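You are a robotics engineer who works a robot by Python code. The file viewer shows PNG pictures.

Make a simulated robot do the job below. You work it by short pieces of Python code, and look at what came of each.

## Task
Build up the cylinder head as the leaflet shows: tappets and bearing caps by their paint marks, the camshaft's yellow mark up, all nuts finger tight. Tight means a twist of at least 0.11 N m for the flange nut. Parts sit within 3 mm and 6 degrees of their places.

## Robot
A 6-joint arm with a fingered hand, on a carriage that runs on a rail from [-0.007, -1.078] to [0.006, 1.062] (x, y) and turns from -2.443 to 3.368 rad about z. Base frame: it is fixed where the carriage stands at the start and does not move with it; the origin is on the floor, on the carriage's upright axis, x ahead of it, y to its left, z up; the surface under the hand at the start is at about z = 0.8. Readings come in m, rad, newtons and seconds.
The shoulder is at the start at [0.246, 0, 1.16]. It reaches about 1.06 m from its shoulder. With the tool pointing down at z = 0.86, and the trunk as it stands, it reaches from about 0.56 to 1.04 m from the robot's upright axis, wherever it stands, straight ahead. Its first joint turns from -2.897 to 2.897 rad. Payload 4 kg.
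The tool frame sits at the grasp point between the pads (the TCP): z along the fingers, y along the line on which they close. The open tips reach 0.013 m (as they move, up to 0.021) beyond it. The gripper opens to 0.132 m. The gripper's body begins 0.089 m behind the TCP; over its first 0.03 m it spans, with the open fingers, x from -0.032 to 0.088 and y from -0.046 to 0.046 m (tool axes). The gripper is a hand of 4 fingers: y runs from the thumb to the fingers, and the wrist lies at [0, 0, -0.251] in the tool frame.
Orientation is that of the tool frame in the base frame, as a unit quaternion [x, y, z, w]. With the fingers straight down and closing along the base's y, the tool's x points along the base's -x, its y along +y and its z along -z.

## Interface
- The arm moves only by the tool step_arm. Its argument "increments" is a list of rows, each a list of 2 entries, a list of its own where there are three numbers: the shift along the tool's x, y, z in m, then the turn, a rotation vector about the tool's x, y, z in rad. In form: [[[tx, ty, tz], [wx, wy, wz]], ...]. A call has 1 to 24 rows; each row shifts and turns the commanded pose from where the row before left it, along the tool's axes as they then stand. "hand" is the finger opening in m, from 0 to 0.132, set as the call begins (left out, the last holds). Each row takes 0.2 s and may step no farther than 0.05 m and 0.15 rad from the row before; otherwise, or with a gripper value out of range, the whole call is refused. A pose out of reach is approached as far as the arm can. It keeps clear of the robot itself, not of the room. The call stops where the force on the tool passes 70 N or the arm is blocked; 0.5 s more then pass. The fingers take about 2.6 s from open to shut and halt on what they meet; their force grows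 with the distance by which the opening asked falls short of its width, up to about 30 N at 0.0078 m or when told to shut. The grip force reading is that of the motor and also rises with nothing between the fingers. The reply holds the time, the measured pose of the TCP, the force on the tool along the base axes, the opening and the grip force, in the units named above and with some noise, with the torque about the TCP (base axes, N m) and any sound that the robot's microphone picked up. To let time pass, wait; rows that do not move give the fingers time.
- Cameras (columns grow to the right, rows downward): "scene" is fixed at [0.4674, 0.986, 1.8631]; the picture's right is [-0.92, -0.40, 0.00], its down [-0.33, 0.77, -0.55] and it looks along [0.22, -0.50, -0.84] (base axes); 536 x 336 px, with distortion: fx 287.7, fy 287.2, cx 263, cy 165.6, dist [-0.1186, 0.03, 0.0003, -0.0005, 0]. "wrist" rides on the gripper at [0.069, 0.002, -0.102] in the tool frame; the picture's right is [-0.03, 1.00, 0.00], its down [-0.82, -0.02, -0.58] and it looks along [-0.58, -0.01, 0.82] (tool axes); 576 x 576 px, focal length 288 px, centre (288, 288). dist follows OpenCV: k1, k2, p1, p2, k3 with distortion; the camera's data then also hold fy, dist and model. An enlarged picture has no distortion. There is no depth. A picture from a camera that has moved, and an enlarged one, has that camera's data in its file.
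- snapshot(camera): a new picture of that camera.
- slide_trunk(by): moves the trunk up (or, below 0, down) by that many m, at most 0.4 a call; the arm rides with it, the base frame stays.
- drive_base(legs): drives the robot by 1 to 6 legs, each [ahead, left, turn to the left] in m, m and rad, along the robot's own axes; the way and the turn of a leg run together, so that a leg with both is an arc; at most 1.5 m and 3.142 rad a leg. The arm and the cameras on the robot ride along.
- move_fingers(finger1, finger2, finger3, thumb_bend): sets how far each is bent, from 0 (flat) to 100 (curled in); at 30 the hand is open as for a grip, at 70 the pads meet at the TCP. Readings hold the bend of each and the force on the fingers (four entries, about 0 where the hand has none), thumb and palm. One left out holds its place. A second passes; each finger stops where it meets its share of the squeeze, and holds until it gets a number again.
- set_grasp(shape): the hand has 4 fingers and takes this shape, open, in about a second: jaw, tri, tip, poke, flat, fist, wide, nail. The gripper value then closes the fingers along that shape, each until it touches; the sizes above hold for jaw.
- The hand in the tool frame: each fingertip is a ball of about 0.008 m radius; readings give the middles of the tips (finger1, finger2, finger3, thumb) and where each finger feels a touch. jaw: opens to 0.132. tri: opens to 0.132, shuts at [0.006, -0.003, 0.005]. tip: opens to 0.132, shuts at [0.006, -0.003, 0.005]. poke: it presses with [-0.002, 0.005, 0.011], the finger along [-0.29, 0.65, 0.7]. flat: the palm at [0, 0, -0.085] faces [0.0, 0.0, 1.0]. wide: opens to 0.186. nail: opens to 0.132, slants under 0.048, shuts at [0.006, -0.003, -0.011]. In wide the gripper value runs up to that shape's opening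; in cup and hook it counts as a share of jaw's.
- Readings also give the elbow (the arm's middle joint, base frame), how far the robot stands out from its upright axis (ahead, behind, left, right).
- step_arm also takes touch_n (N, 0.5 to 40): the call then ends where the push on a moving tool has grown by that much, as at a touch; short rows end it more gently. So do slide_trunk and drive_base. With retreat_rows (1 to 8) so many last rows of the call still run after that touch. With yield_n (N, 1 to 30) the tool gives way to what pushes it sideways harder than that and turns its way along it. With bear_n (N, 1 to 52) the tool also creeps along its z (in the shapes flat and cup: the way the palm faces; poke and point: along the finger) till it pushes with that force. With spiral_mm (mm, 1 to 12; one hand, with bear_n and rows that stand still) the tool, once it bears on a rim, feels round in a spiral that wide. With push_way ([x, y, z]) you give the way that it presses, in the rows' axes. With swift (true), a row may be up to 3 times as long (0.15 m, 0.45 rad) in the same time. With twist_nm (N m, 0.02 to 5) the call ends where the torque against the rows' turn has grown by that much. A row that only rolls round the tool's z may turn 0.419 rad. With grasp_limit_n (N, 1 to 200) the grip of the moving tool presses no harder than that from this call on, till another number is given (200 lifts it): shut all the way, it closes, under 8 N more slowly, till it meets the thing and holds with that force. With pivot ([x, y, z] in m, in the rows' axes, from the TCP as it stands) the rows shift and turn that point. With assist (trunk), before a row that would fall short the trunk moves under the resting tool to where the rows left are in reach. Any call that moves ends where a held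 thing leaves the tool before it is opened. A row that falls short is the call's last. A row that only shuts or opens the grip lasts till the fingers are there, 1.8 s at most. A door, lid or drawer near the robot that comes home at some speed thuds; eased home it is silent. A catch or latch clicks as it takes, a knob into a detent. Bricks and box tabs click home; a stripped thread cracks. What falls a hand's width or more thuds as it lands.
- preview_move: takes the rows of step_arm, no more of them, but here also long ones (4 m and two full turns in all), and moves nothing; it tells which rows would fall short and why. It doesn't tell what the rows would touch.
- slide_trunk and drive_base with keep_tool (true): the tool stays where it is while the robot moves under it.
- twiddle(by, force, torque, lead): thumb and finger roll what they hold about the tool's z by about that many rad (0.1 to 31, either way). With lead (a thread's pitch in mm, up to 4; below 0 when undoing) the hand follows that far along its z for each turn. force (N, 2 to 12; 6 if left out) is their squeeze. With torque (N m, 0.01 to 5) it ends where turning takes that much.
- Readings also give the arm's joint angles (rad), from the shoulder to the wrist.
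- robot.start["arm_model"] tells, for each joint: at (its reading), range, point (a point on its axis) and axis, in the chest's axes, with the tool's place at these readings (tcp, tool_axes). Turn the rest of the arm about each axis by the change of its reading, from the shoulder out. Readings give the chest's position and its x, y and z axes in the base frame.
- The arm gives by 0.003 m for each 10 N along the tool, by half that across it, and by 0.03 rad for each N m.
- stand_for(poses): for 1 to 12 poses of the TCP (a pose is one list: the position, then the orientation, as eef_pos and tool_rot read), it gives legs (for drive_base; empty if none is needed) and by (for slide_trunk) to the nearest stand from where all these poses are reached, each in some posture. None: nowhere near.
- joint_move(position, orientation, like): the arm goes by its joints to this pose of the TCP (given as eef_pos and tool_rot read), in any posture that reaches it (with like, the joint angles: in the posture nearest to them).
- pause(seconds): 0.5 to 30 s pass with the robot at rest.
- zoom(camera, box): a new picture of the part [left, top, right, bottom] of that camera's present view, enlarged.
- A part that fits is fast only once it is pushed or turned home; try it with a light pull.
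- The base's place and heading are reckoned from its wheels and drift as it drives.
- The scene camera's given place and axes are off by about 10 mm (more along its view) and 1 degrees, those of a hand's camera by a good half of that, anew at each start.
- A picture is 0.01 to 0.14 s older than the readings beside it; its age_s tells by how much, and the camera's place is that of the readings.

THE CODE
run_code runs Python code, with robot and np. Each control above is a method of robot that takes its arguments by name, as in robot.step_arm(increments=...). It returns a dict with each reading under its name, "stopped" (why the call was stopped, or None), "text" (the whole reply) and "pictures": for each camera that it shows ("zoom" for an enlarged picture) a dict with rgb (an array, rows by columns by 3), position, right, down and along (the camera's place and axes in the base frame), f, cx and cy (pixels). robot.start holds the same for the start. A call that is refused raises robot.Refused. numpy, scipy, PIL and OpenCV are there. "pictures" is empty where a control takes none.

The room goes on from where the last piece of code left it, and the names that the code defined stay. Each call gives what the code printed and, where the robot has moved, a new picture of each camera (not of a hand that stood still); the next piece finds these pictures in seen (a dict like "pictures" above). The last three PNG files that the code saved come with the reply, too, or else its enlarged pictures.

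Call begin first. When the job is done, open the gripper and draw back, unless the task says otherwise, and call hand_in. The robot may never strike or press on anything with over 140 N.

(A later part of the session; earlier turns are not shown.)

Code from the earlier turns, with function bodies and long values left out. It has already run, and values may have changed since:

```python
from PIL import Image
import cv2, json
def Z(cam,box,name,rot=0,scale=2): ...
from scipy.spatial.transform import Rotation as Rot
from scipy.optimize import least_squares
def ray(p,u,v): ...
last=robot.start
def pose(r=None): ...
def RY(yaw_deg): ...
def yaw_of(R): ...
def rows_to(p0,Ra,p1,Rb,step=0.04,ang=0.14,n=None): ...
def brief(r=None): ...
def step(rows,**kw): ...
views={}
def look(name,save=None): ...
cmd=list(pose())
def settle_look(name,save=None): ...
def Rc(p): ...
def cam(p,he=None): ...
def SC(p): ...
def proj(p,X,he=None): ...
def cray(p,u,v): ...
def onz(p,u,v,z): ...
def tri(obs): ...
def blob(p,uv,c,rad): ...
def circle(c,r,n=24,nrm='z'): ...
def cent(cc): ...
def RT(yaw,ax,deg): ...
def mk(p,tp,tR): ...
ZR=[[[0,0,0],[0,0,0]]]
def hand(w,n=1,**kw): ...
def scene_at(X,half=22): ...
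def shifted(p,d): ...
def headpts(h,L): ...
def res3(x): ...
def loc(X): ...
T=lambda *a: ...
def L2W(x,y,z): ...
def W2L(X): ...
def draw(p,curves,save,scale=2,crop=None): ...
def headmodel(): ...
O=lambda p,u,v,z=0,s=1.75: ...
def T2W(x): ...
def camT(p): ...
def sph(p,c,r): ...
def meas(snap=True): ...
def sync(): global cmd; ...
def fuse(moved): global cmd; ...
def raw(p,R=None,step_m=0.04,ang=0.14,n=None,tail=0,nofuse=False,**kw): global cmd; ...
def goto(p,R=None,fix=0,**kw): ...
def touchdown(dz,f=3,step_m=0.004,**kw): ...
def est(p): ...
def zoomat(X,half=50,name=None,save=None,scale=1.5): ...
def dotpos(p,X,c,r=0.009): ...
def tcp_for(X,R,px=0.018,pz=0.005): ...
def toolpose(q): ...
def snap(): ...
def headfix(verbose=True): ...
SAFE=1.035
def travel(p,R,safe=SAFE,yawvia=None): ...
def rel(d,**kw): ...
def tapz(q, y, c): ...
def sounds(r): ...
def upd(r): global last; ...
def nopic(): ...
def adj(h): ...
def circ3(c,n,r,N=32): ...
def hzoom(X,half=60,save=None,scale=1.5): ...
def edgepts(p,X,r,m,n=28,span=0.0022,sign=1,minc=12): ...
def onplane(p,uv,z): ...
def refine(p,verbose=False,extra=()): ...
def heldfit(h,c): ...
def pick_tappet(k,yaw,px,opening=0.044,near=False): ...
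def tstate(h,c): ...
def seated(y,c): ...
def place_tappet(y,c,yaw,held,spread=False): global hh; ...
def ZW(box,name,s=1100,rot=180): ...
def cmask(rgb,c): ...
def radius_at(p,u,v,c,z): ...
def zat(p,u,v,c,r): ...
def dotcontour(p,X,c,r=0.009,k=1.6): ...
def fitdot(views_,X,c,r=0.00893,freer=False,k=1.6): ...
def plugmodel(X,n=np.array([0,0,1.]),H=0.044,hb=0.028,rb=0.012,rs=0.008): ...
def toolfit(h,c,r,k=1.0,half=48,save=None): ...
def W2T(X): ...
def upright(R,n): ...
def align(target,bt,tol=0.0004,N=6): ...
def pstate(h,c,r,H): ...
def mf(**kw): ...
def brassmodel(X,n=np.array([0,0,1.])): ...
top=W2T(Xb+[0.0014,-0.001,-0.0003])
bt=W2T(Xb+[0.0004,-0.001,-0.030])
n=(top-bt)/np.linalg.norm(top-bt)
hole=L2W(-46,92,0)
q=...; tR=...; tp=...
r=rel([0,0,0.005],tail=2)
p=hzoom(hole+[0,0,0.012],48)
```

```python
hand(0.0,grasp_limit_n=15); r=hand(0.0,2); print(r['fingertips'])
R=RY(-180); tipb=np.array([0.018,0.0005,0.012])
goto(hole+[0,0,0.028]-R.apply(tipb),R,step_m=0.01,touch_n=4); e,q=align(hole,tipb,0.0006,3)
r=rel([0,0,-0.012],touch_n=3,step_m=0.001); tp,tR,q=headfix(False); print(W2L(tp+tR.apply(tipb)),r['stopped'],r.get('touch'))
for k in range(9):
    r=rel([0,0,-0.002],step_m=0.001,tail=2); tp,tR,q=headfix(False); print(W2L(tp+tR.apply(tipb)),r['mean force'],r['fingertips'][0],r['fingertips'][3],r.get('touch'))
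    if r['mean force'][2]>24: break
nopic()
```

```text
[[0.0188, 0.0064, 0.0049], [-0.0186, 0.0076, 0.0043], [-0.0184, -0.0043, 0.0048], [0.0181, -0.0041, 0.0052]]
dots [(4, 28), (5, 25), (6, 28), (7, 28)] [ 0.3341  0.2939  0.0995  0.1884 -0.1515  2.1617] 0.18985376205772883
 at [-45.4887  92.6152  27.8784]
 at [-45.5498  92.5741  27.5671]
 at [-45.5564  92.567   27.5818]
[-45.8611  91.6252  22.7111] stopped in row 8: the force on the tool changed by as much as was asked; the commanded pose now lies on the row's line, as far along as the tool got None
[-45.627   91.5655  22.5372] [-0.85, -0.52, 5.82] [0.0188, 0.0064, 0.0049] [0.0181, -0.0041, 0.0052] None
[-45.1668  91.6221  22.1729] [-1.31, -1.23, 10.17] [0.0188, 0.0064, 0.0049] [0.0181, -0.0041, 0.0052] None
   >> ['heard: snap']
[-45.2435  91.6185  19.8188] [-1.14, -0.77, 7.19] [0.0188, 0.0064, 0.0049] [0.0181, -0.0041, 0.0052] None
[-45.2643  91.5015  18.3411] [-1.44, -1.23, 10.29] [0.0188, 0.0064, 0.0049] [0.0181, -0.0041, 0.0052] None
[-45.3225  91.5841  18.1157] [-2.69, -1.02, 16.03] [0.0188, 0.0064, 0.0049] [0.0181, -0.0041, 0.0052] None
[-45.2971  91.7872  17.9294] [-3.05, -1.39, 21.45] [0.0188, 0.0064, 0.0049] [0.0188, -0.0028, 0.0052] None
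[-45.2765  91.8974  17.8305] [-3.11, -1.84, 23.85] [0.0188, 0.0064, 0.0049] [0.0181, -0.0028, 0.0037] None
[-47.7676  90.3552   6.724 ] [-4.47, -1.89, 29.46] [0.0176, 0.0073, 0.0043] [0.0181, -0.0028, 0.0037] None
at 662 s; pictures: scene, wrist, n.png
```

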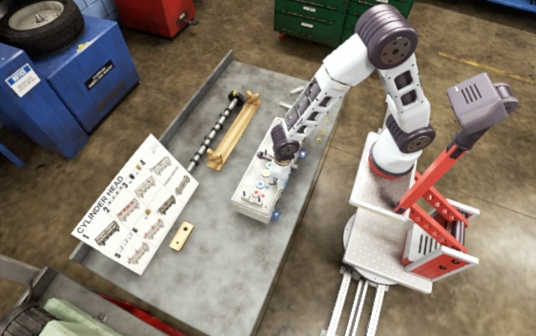

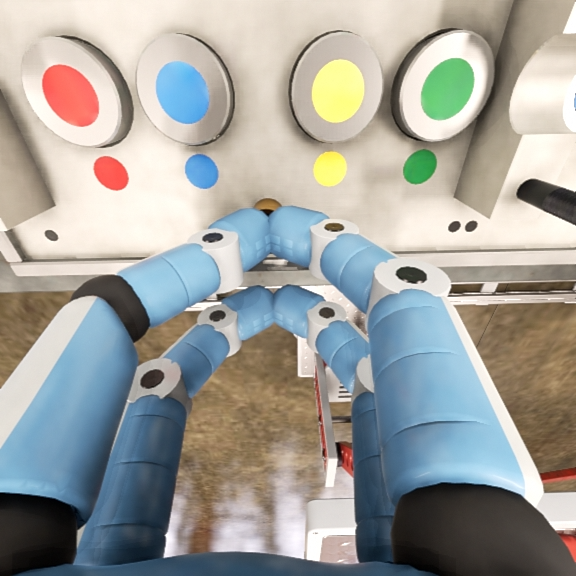

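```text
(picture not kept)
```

```python
rel([0,0,0.02],step_m=0.01); sync(); goto(cmd[0]+[0,0,0.04]); hand(0.1)
p=hzoom(hole+[0,0,0.012],48); ia=draw(p,[(c,(0,255,0)) for c in brassmodel(hole+[0,0,0.016])[:3]],None,1)
travel([0.80,0.36,1.04],RY(-180)); p=hzoom(L2W(-46,92,8),48); ib=p['rgb']
Image.fromarray(np.hstack([ia,ib])).save('a.png')
travel([0.93,0.22,1.04],RY(-90)); goto([0.97,0.22,1.02],RY(0),fix=1); brief(); views['k1']=snap(); Image.fromarray(views['k1']['rgb']).resize((1152,1152),Image.LANCZOS).save('b.png')
```

```text
no dots
p [0.9697 0.2213 1.0203] yaw -0.2 z [-0.002 -0.002 -1.   ] F [0.1, -0.8, 0.5] T [0.01, -0.02, -0.02] w 0.0997 g 0.0 stop None
at 674 s; pictures: scene, wrist, a.png, b.png
```

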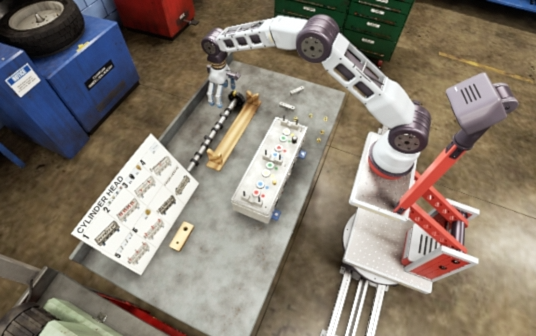

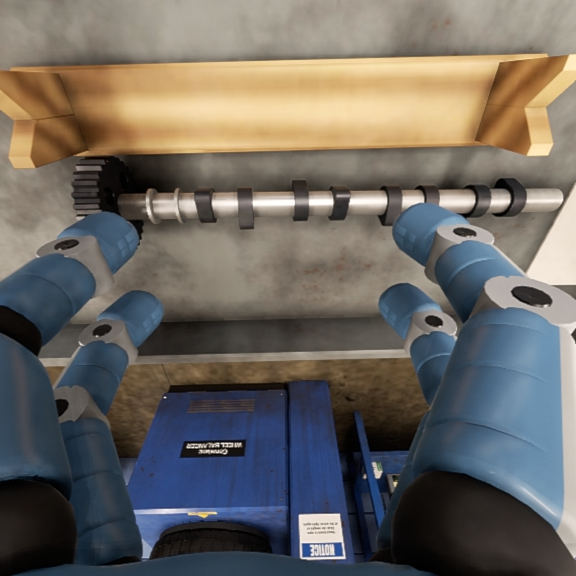

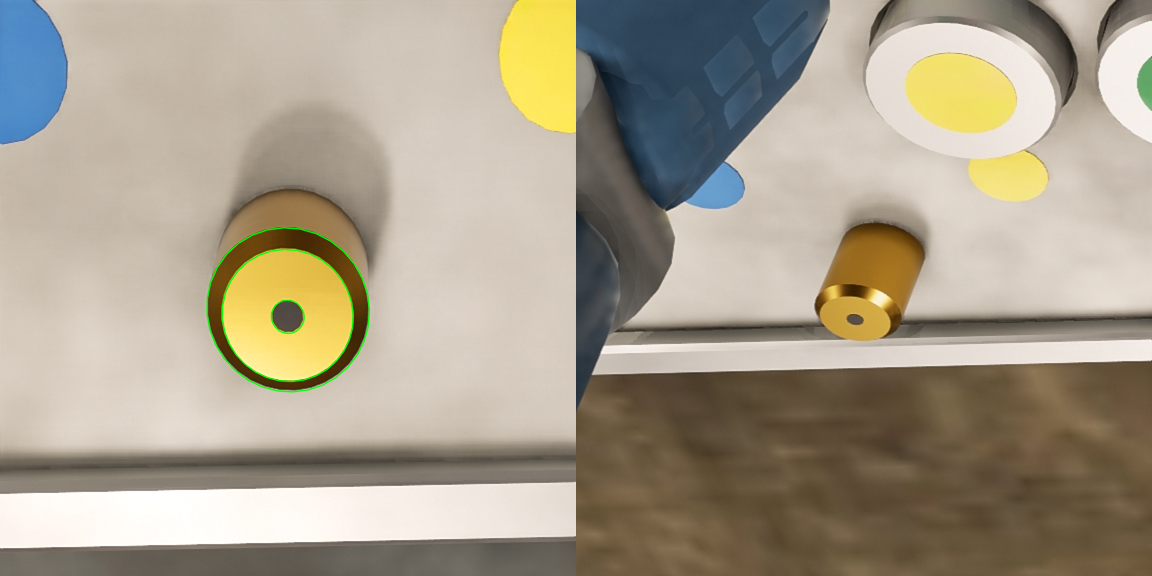

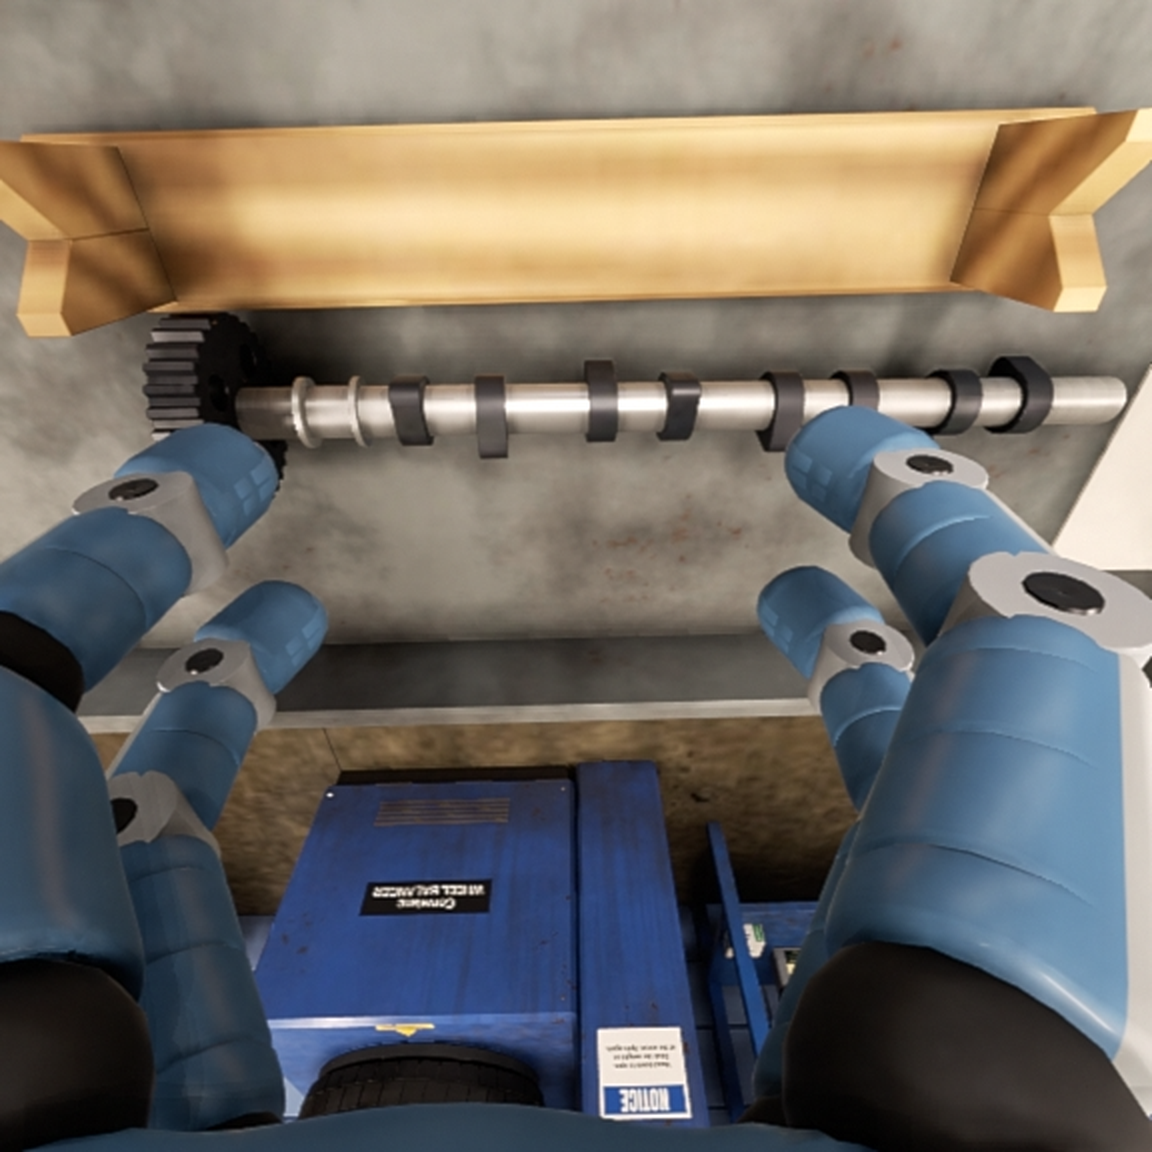

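```python
hand(0.132)
goto([1.0,0.30,1.0],RY(-90),fix=1); views['k2']=snap(); Image.fromarray(views['k2']['rgb']).resize((1152,1152),Image.LANCZOS).save('a.png')
goto([1.0,0.16,0.97],RY(-90),fix=1); brief(); zoomat([1.0,0.04,0.84],70,'k3','b.png')
goto([0.99,0.06,1.0],RY(0),fix=1); brief(); zoomat([1.0,0.06,0.84],90,'k4','c.png');
```

```text
p [0.9998 0.1594 0.9703] yaw -89.9 z [ 0.001 -0.001 -1.   ] F [0.6, -0.7, 0.2] T [-0.02, -0.04, -0.02] w 0.1318 g 0.0 stop None
p [0.99   0.0612 0.9999] yaw 0.1 z [ 0.002  0.006 -1.   ] F [-0.7, 0.4, 0.7] T [0.01, -0.01, 0.01] w 0.1318 g 0.1 stop None
at 683 s; pictures: scene, wrist, a.png, b.png, c.png
```

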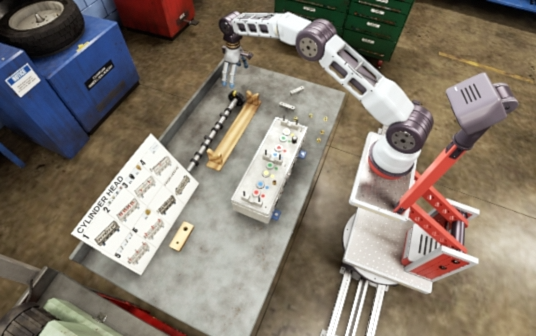

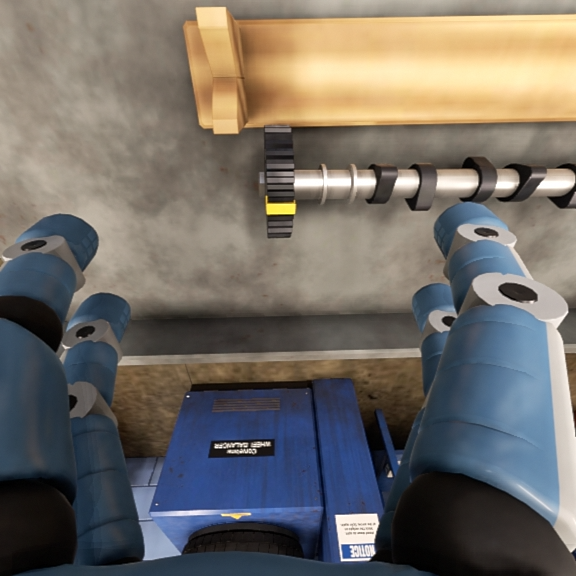

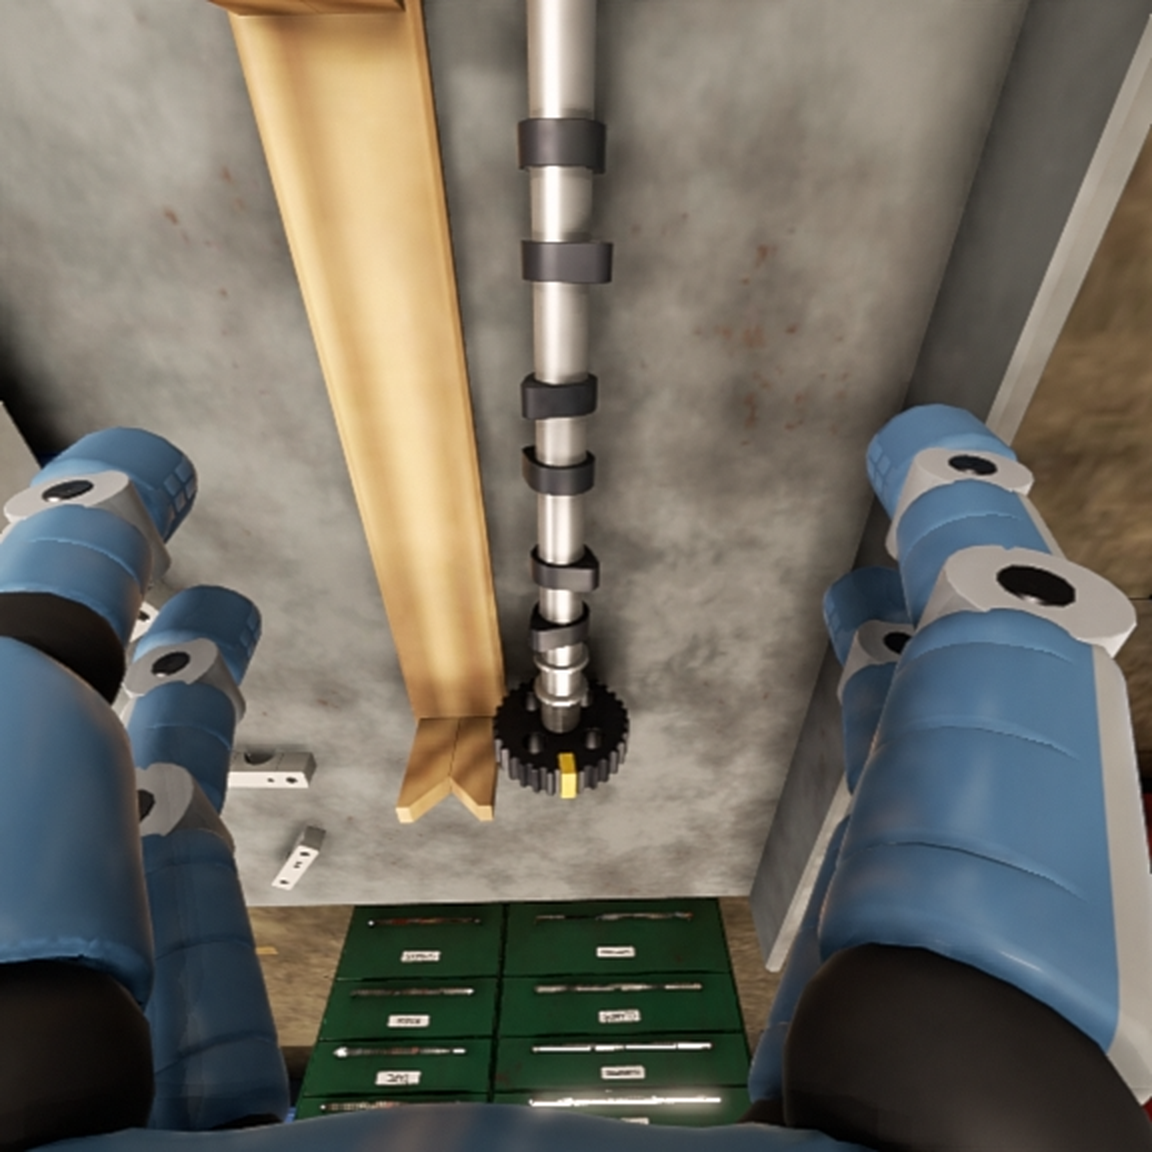

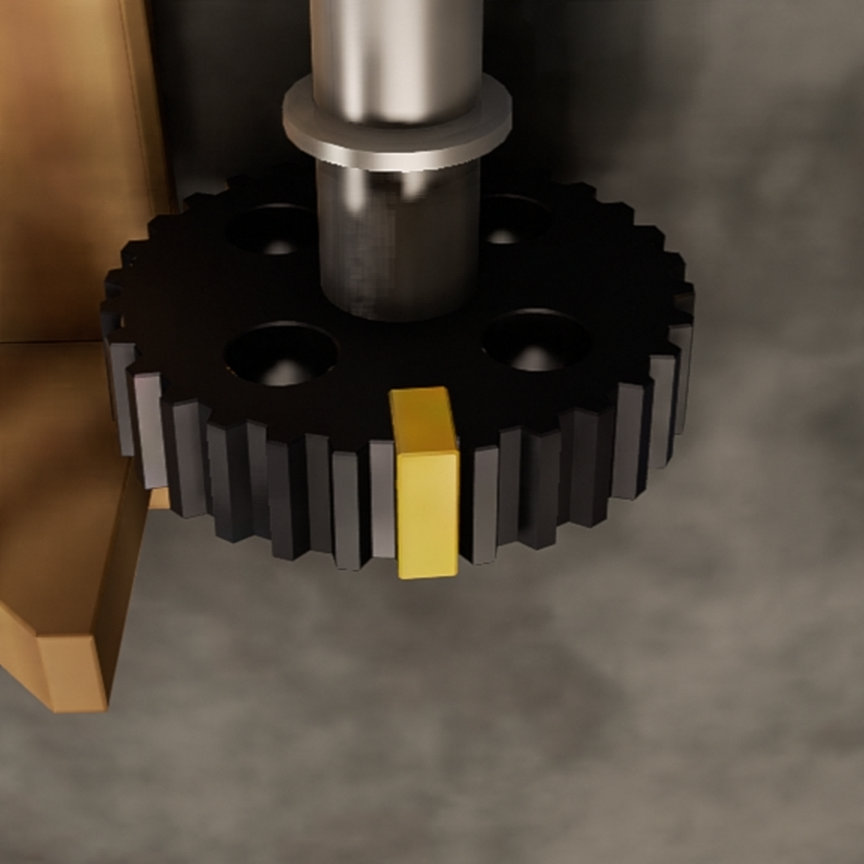

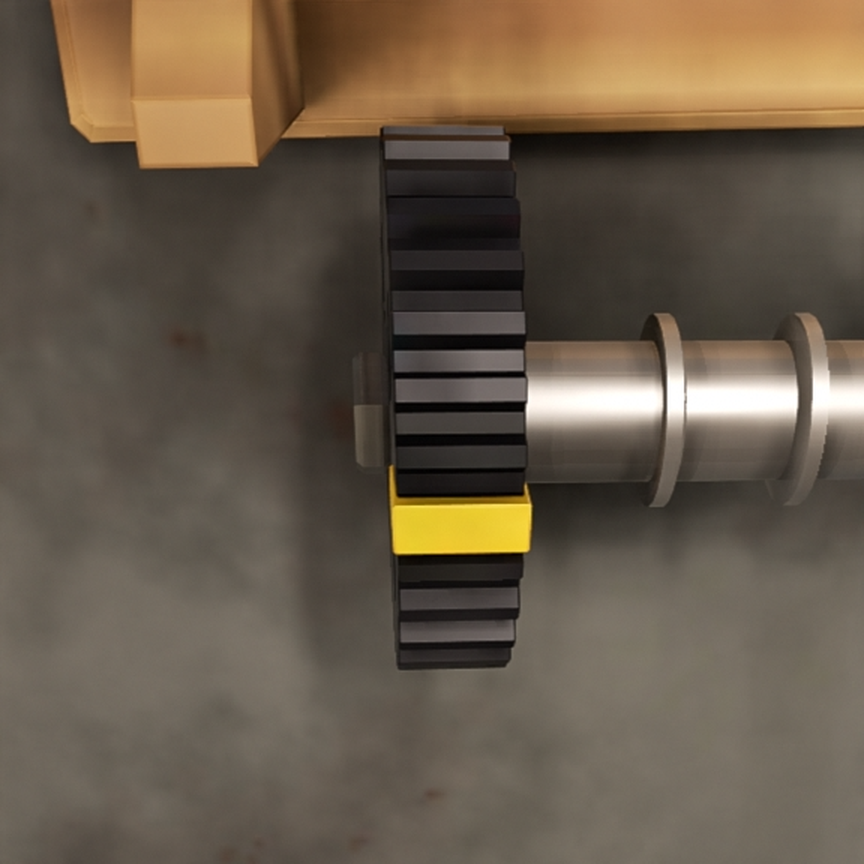

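```python
k1,k2,k3,k4=[views['k%d'%i] for i in(1,2,3,4)]
sil=[(k1,2,[(265,387),(265,440),(545,383),(545,437),(1090,377),(1090,422)]),(k2,2,[(527,50),(596,50),(534,330),(587,330),(538,530),(583,530)]),(k3,1.5,[(311,50),(483,50),(318,250),(480,250)]),(k4,1.5,[(580,341),(580,483),(850,340),(850,480)])]
def fitaxis(sil,x0,y0):
    def rs(x):
        P=np.array([x[0],y0,x[1]]);a=np.array([x[2],1,x[3]]);a/=np.linalg.norm(a);out=[]
        for p,s,pts in sil:
            for u,v in pts:
                o,d=cray(p,u/s,v/s);nn=np.cross(d,a);nn/=np.linalg.norm(nn);out.append((abs((o-P)@nn)-x[4])*1000)
        return out
    s=least_squares(rs,x0,x_scale=0.001);x=s.x;a=np.array([x[2],1,x[3]]);return np.array([x[0],y0,x[1]]),a/np.linalg.norm(a),x[4],s.fun
P,ax,rsh,f=fitaxis(sil,[1.0,0.83,0,-0.05,0.0115],0.25);print(P,ax,rsh,f.round(1))
def along(p,u,v,P,ax,rad):
    o,d=cray(p,u,v); w=o-P; dp=d-(d@ax)*ax; wp=w-(w@ax)*ax; A=dp@dp;B=2*dp@wp;C=wp@wp-rad**2; D=B*B-4*A*C
    t=(-B-np.sqrt(max(D,0)))/(2*A); X=o+t*d; return (X-P)@ax,X
print('collars',[round(along(k4,u/1.5,400/1.5,P,ax,0.0155)[0],4) for u in(668,686,812,830)])
print('gear',[round(along(k4,u/1.5,380/1.5,P,ax,0.042)[0],4) for u in(394,526)],'bolt',along(k4,354/1.5,400/1.5,P,ax,0.009)[0])
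print('lobes k2',[round(along(k2,560/2,v/2,P,ax,0.015)[0],4) for v in(120,167,243,281,386,416,465,493,567,590,627,650)])
print('lobes k1',[round(along(k1,u/2,410/2,P,ax,0.016)[0],4) for u in(409,491,602,684,790,862,965,1035)],'end',along(k1,1126/2,400/2,P,ax,0.0115)[0])
M=tri([(k3,428/1.5,514/1.5),(k4,462/1.5,526/1.5)]); m=M-P;m=m-(m@ax)*ax;print(M,(M-P)@ax,m,np.linalg.norm(m),np.degrees(np.arctan2(m[0],m[2])))
X=along(k3,428/1.5,514/1.5,P,ax,np.linalg.norm(m))[1]; m=X-P;m=m-(m@ax)*ax;print(np.degrees(np.arctan2(m[0],m[2])))
print('stand',onz(k1,600/2,303/2,0.808),onz(k1,600/2,121/2,0.808),tri([(k2,488/2,819/2),(k1,42/2,335/2)]),'wall',onz(k1,576/2,640/2,0.8))
```

```text
[1.0029 0.25   0.8339] [ 0.0379  0.9969 -0.0683] 0.012023981361667588 [-0.3  0.6 -0.   1.7 -0.3 -0.6 -0.   0.4 -0.2 -0.7  0.  -0.5 -0.3  0.3 -0.2  0.3  0.7 -0.8  0.6 -0.7]
collars [np.float64(-0.151), np.float64(-0.1479), np.float64(-0.1261), np.float64(-0.123)]
gear [np.float64(-0.1976), np.float64(-0.178)] bolt -0.2038730379407071
lobes k2 [np.float64(0.1292), np.float64(0.1157), np.float64(0.0918), np.float64(0.0787), np.float64(0.0381), np.float64(0.025), np.float64(0.0021), np.float64(-0.0119), np.float64(-0.053), np.float64(-0.0672), np.float64(-0.0914), np.float64(-0.1075)]
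lobes k1 [np.float64(-0.0976), np.float64(-0.0601), np.float64(-0.0079), np.float64(0.0317), np.float64(0.0844), np.float64(0.1211), np.float64(0.1751), np.float64(0.2128)] end 0.2657247084538383
[1.0005 0.0654 0.8884] -0.18782662332963915 [0.0047 0.0027 0.0416] 0.04199962170411513 6.473230818448262
6.751027502175135
stand [0.9592 0.2445 0.808 ] [0.8886 0.2445 0.808 ] [0.9495 0.0357 0.8913] wall [1.1873 0.2272 0.8   ]
at 683 s; pictures: none, as the robot has not moved
```

```python
def shaftmodel(P,ax,up=np.array([0,0,1.]),r=0.012):
    up=up-(up@ax)*ax;up/=np.linalg.norm(up);sd=np.cross(ax,up);t=np.linspace(0,2*np.pi,32,endpoint=False)
    ring=lambda s,r: P+s*ax+r*(np.outer(np.cos(t),up)+np.outer(np.sin(t),sd))
    return [ring(s/1000,r) for s in(-178,-80,-34,12,58,104,150,196,266)]+[ring(s/1000,0.016) for s in(-149.5,-124.5)]+[ring(-0.178,0.042),np.array([P+s*ax+0.042*up+w*sd for s,w in[(-.1975,-.0038),(-.178,-.0038),(-.178,.0038),(-.1975,.0038)]])]
goto([0.93,0.24,0.98],RY(0),fix=1); zoomat(P,110,'k5'); a=draw(views['k5'],shaftmodel(P,ax),'a.png',1.75)
goto([1.0,0.25,0.96],RY(-90),fix=1); zoomat(P,110,'k6'); a=draw(views['k6'],shaftmodel(P,ax),'b.png',1.75)
```

```text
at 689 s; pictures: scene, wrist, a.png, b.png
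```

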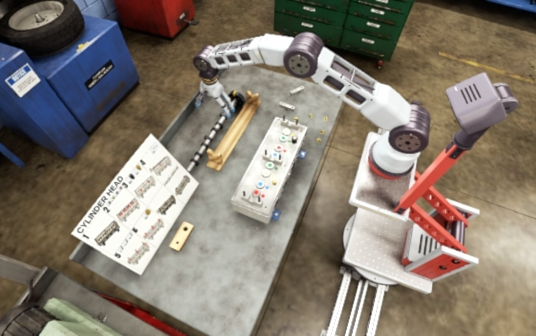

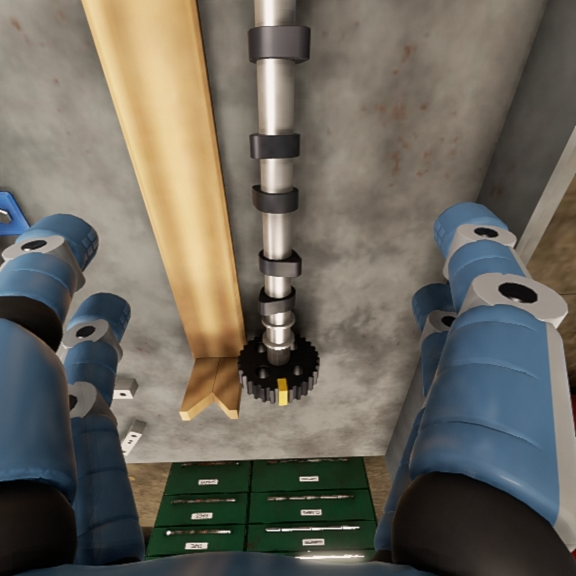

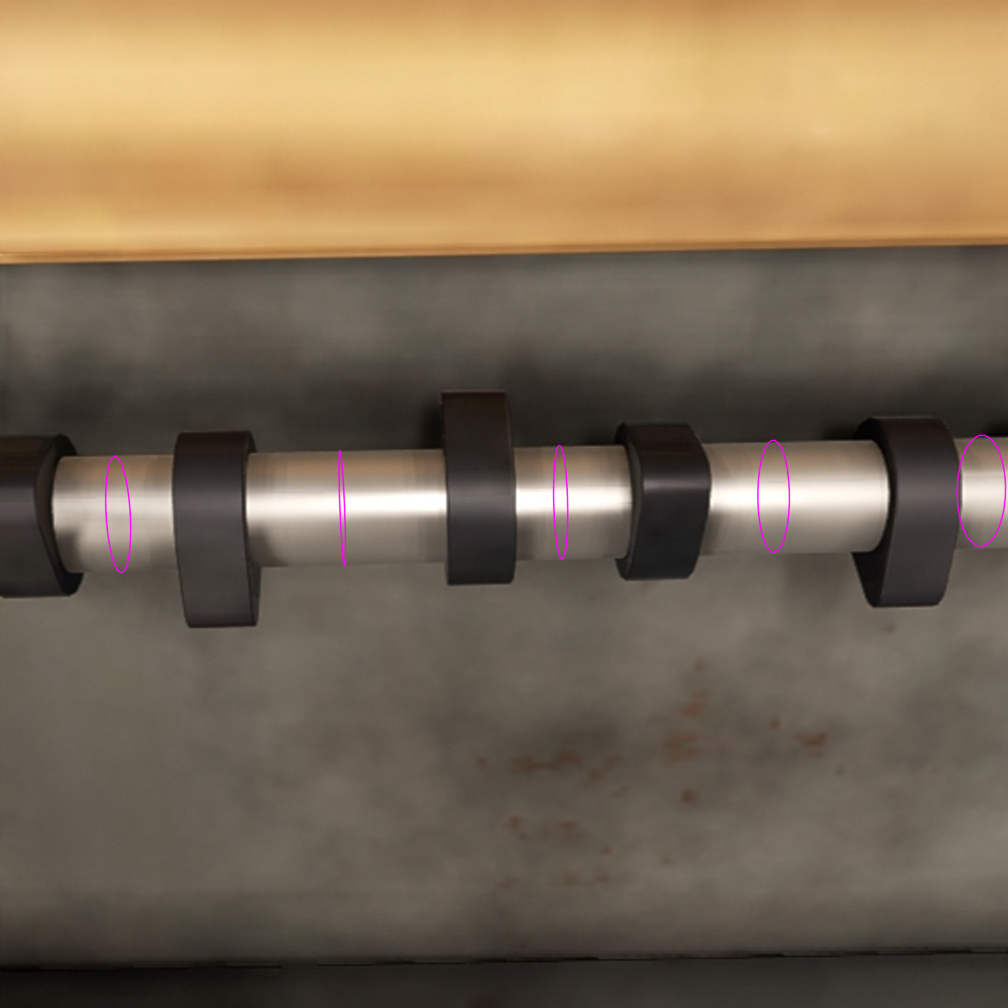

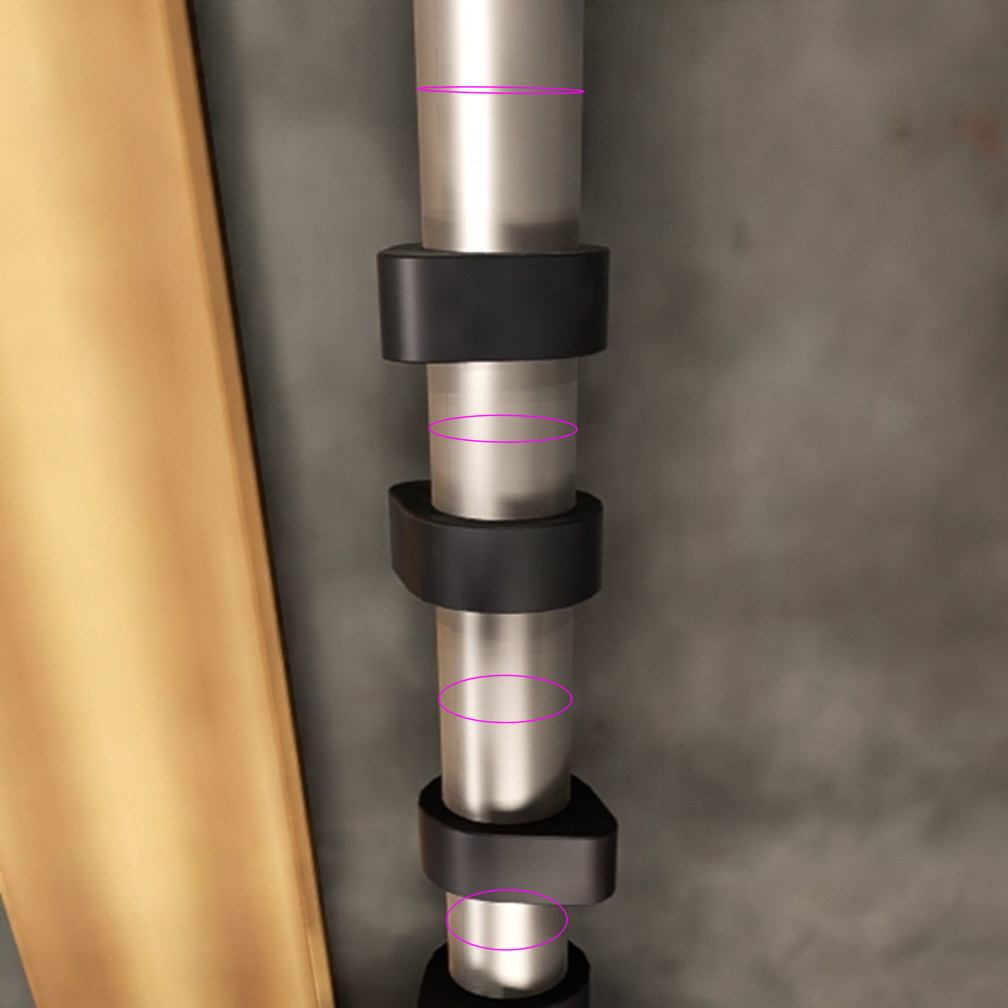

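```python
up=np.array([0,0,1.]);up-=(up@ax)*ax;up/=np.linalg.norm(up);sd=np.cross(ax,up)
a_=np.radians(6.5); mk_=up*np.cos(a_)+sd*np.sin(a_); print(sd,mk_)
Rg=Rot.from_matrix(np.column_stack([ax,np.cross(-mk_,ax),-mk_])); G=P-0.008*ax
hand(0.052); goto(G+0.06*mk_,Rg); goto(G+0.03*mk_,Rg,fix=1,step_m=0.01)
r=raw(G+0.0*mk_,Rg,step_m=0.005,touch_n=4); brief()
p=zoomat(G,110); draw(p,shaftmodel(P,ax,mk_),'a.png',1.5)
F0=np.array(upd(robot.pause(seconds=1))['mean force']);print(F0,last['torque'])
```

```text
[ 0.9993 -0.038  -0.    ] [0.1157 0.0635 0.9913]
p [1.0023 0.2419 0.834 ] yaw -92.0 z [-0.116 -0.064 -0.991] F [-0.3, -0.1, -0.3] T [-0.03, -0.02, -0.03] w 0.0516 g 0.0 stop None
[ 0.13  0.23 -0.04] [-0.02, -0.03, -0.03]
at 696 s; pictures: scene, wrist, a.png
```

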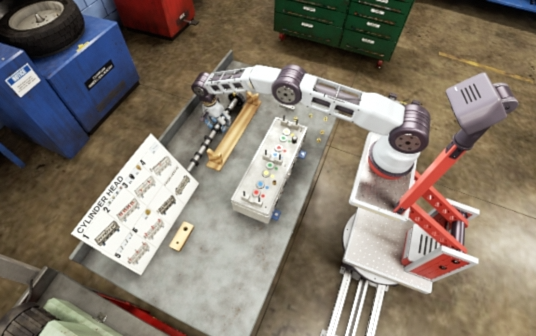

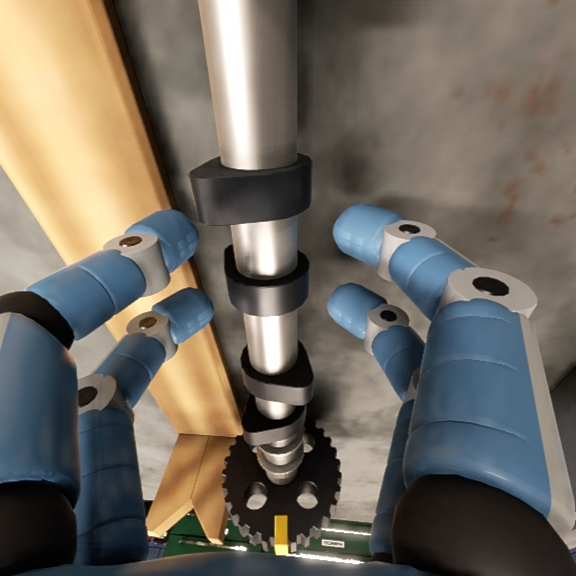

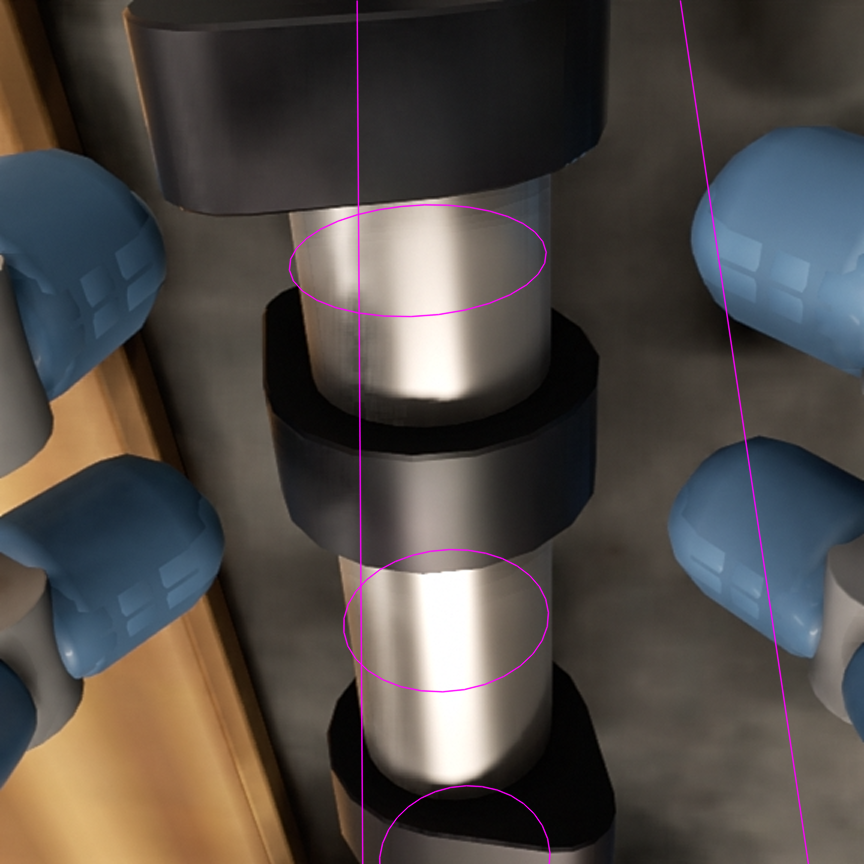

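```python
def shafttool(p=None):
    p=p or snap(); return p
hand(0.03); hand(0.0,grasp_limit_n=200); r=hand(0.0,4); print(r['finger forces'],r['fingertips'],r.get('touch'),r['mean force'],r['torque'])
views['s0']=camT(snap())
for k in range(4):
    r=rel([0,0,0.004],step_m=0.002,tail=3); print(r['eef_pos'],r.get('mean force'),r['torque'],r['finger forces'],r['stopped'])
    if r['stopped']: break
views['s1']=camT(snap()); print(r['fingertips'],r.get('touch'))
z=scene_at(G,45); Image.fromarray(z['rgb']).resize((804,498),Image.LANCZOS).save('c.png')
```

```text
[26.0, 25.2, 24.1, 0.0, 26.6, 0.0] [[0.0187, 0.0161, 0.0044], [-0.0171, 0.0163, 0.0045], [-0.0184, -0.015, 0.0043], [0.0182, -0.0134, 0.004]] [[0.018, 0.0119, 0.0032], [-0.0183, 0.0114, 0.0024], [-0.0188, -0.0095, 0.0018], [0.0175, -0.0101, 0.0024]] [-0.92, -0.49, -2.25] [0.04, 0.06, 0.03]
[1.0008, 0.2425, 0.8326] [0.49, -0.3, -9.75] [0.08, 0.0, 0.0] [26.6, 26.8, 24.8, 0.0, 26.6, 0.0] None
[1.0012, 0.2413, 0.8359] [0.25, 0.01, -15.85] [0.24, 0.03, 0.0] [26.0, 27.6, 25.9, 0.1, 25.8, 0.0] None
[1.0014, 0.2419, 0.8413] [-0.24, -0.24, -16.8] [0.22, 0.0, 0.0] [25.9, 27.8, 25.8, 0.0, 25.7, 0.0] None
[1.0005, 0.242, 0.8434] [0.24, 0.56, -16.54] [-0.14, 0.08, 0.0] [12.5, 8.5, 9.0, 0.1, 9.8, 0.0] stopped in row 6: the held thing left the tool; the commanded pose is now the measured one
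[[0.0181, 0.0204, 0.0094], [-0.0184, 0.0185, 0.0061], [-0.0181, -0.016, 0.0066], [0.0192, -0.0141, 0.0072]] [[0.0186, 0.0161, 0.0075], [-0.0171, 0.0139, 0.0076], [-0.0184, -0.0107, 0.0074], [0.0175, -0.0092, 0.0063]]
at 705 s; pictures: scene, wrist, c.png
```

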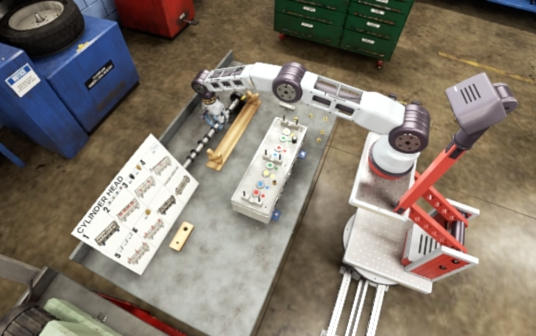

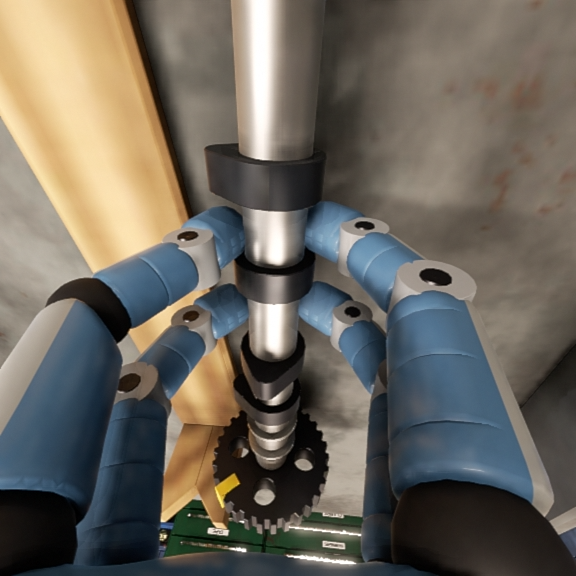

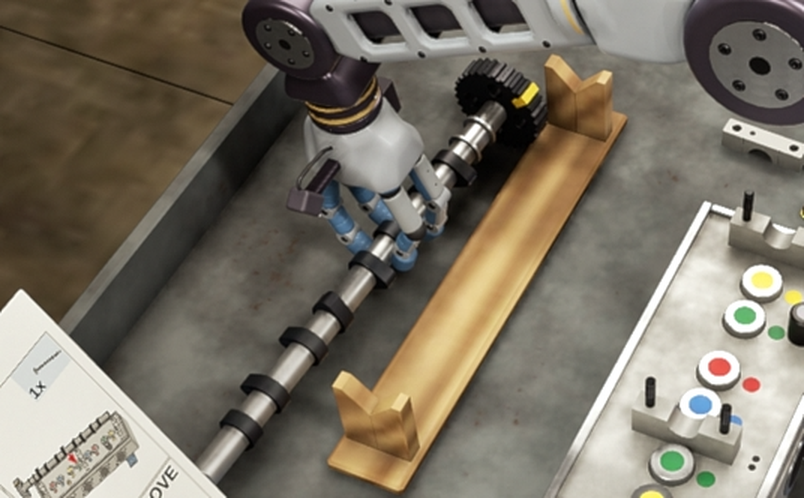

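```python
r=upd(robot.pause(seconds=1)); print(r['text']); sync()
p=snap(); views['s2']=p
a=draw(p,shaftmodel(P,ax,mk_)[:4]+shaftmodel(P,ax,mk_)[9:],None,1.5); b=cv2.resize(views['s0']['rgb'],None,fx=1.5,fy=1.5)
Image.fromarray(np.hstack([b[:,216:648],a[:,216:648]])).save('a.png')
```

```text
time: 706.2
eef_pos: [1.0006, 0.242, 0.8497]
tool_rot: [0.719, 0.692, -0.061, -0.023]
wrist_force: [-0.4, -0.3, -15.1]
mean force: [0.1, 0.3, -15.54]
torque: [0.07, 0.06, 0.01]
width: 0.008
grasp_force: 30.2
shape: jaw
bend: [62.0, 63.0, 66.0, 67.0]
finger forces: [32.7, 29.6, 28.9, 0.1, 32.2, 0.0]
fingertips: [[0.0184, 0.02, 0.0092], [-0.0181, 0.0182, 0.0068], [-0.0177, -0.0147, 0.0074], [0.0191, -0.0132, 0.0051]]
touch: [[0.0186, 0.0164, 0.0067], [-0.0174, 0.0142, 0.0075], [-0.0196, -0.0102, 0.006], [0.0178, -0.008, 0.0059]]
joint angles: [-0.017, 1.349, 0.0, 0.635, -0.052, 1.276, 0.075]
elbow: [0.6714, 0.2522, 1.213]
trunk travel left (down, up): [-0.476, 0.153]
robot x, y, heading: [0.0006, 0.2423, -0.002]
stands out: [1.074, 0.3, 1.052, 1.549]
chest position: [0.2484, 0.2397, 1.1601]
chest axes: [[1.0, 0.0001, -0.0005], [-0.0001, 1.0, 0.0], [0.0005, 0.0, 1.0]]
at 706 s; pictures: scene, wrist, a.png
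```

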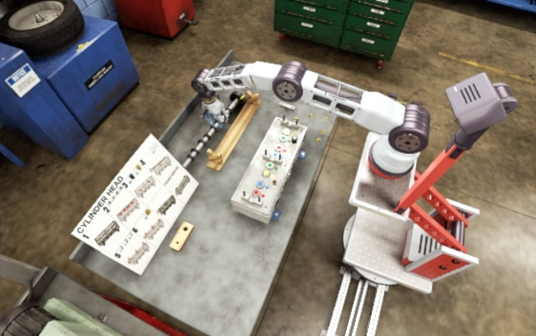

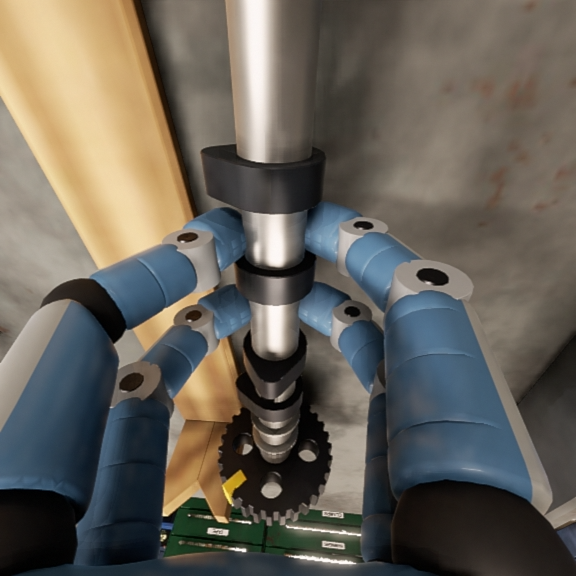

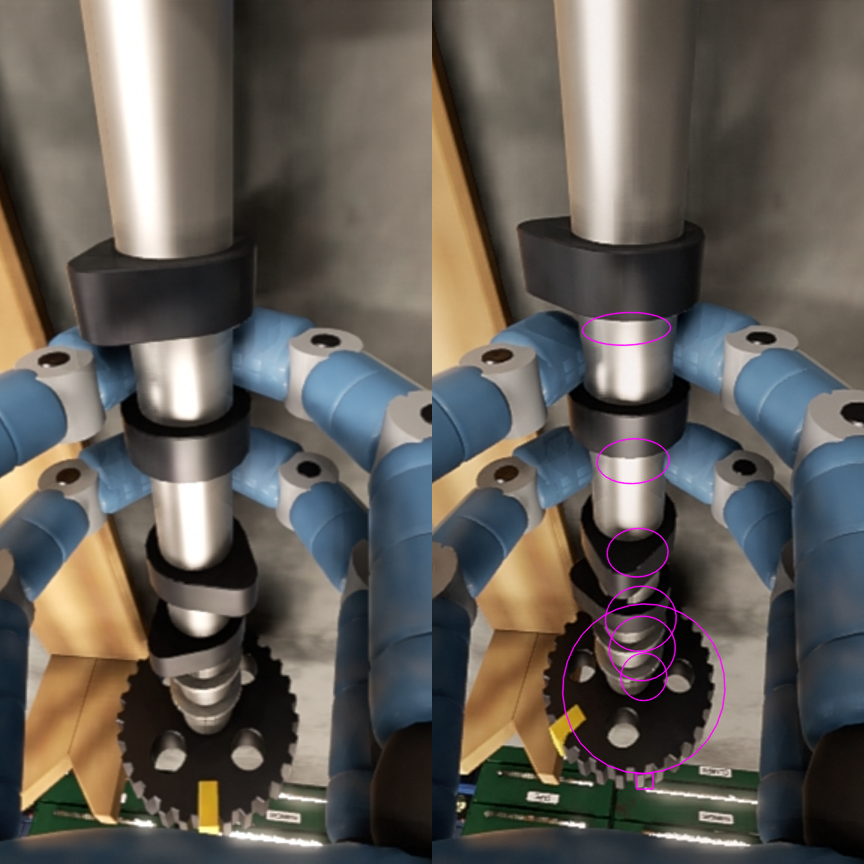

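```python
for k in range(10):
    r=rel([0,0,-0.002],step_m=0.001,tail=2); print(r['eef_pos'],r.get('mean force'),r['torque'],r['finger forces'],r['stopped'])
    if r['stopped'] or r['mean force'][2]>-2: break
nopic()
```

```text
[1.0, 0.2407, 0.8476] [0.21, -0.07, -15.36] [-0.01, 0.03, 0.02] [32.9, 29.8, 29.2, 0.0, 31.9, 0.1] None
[0.9995, 0.2414, 0.8456] [-0.1, 0.68, -14.5] [-0.15, 0.02, 0.01] [33.3, 29.9, 29.7, 0.0, 31.4, 0.1] None
[1.0, 0.2425, 0.8438] [-0.24, 1.14, -14.39] [-0.2, 0.08, -0.01] [33.2, 30.1, 30.1, 0.1, 30.8, 0.0] None
[1.0004, 0.2416, 0.842] [0.03, 0.48, -11.79] [-0.29, 0.08, -0.05] [33.5, 30.5, 30.8, 0.0, 30.2, 0.1] None
[1.0003, 0.2417, 0.8418] [-0.62, 0.89, -7.32] [-0.27, 0.02, -0.14] [32.7, 31.0, 31.1, 0.1, 30.8, 0.0] None
[1.0003, 0.2417, 0.8415] [-0.14, 0.56, -0.85] [-0.27, 0.03, -0.05] [32.8, 31.9, 32.0, 0.0, 31.4, 0.0] None
at 713 s; pictures: scene, wrist, n.png
```

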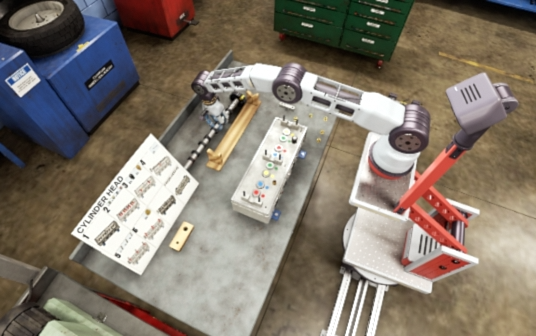

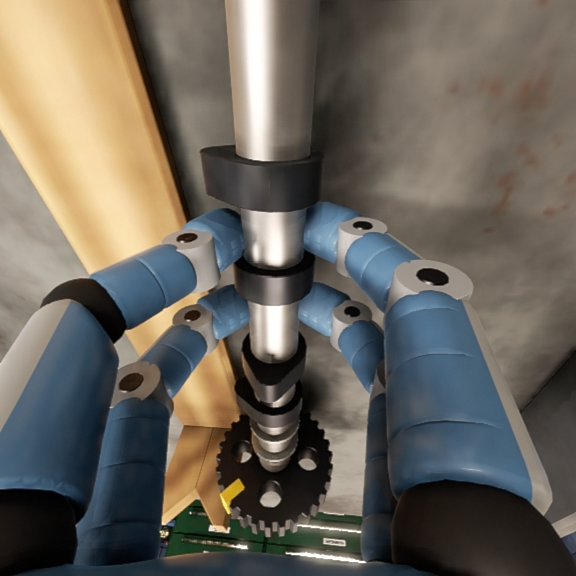

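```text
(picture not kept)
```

```python
hand(0.034); r=hand(0.034,5); print(r['finger forces'],r['fingertips'],r['mean force']); upd(robot.pause(seconds=2)); print(last['finger forces'])
hand(0.05); upd(robot.pause(seconds=2)); print(last['finger forces']); sync()
goto(cmd[0]+0.05*mk_,step_m=0.01); goto([1.0,0.25,0.95],RY(-90),fix=1); hand(0.1)
zoomat(P+[0,-0.06,0],130,'k7'); draw(views['k7'],shaftmodel(P,ax,mk_)[:5]+shaftmodel(P,ax,mk_)[9:],'a.png',1.75);
```

```text
[0.1, 0.1, 0.0, 0.0, 0.1, 0.0] [[0.0183, 0.0256, 0.0058], [-0.0182, 0.0246, 0.0051], [-0.0171, -0.0241, 0.0057], [0.0188, -0.0253, 0.0048]] [-0.03, -0.1, 0.09]
[0.0, 0.0, 0.0, 0.0, 0.1, 0.0]
[0.0, 0.0, 0.1, 0.0, 0.1, 0.0]
at 726 s; pictures: scene, wrist, a.png
```

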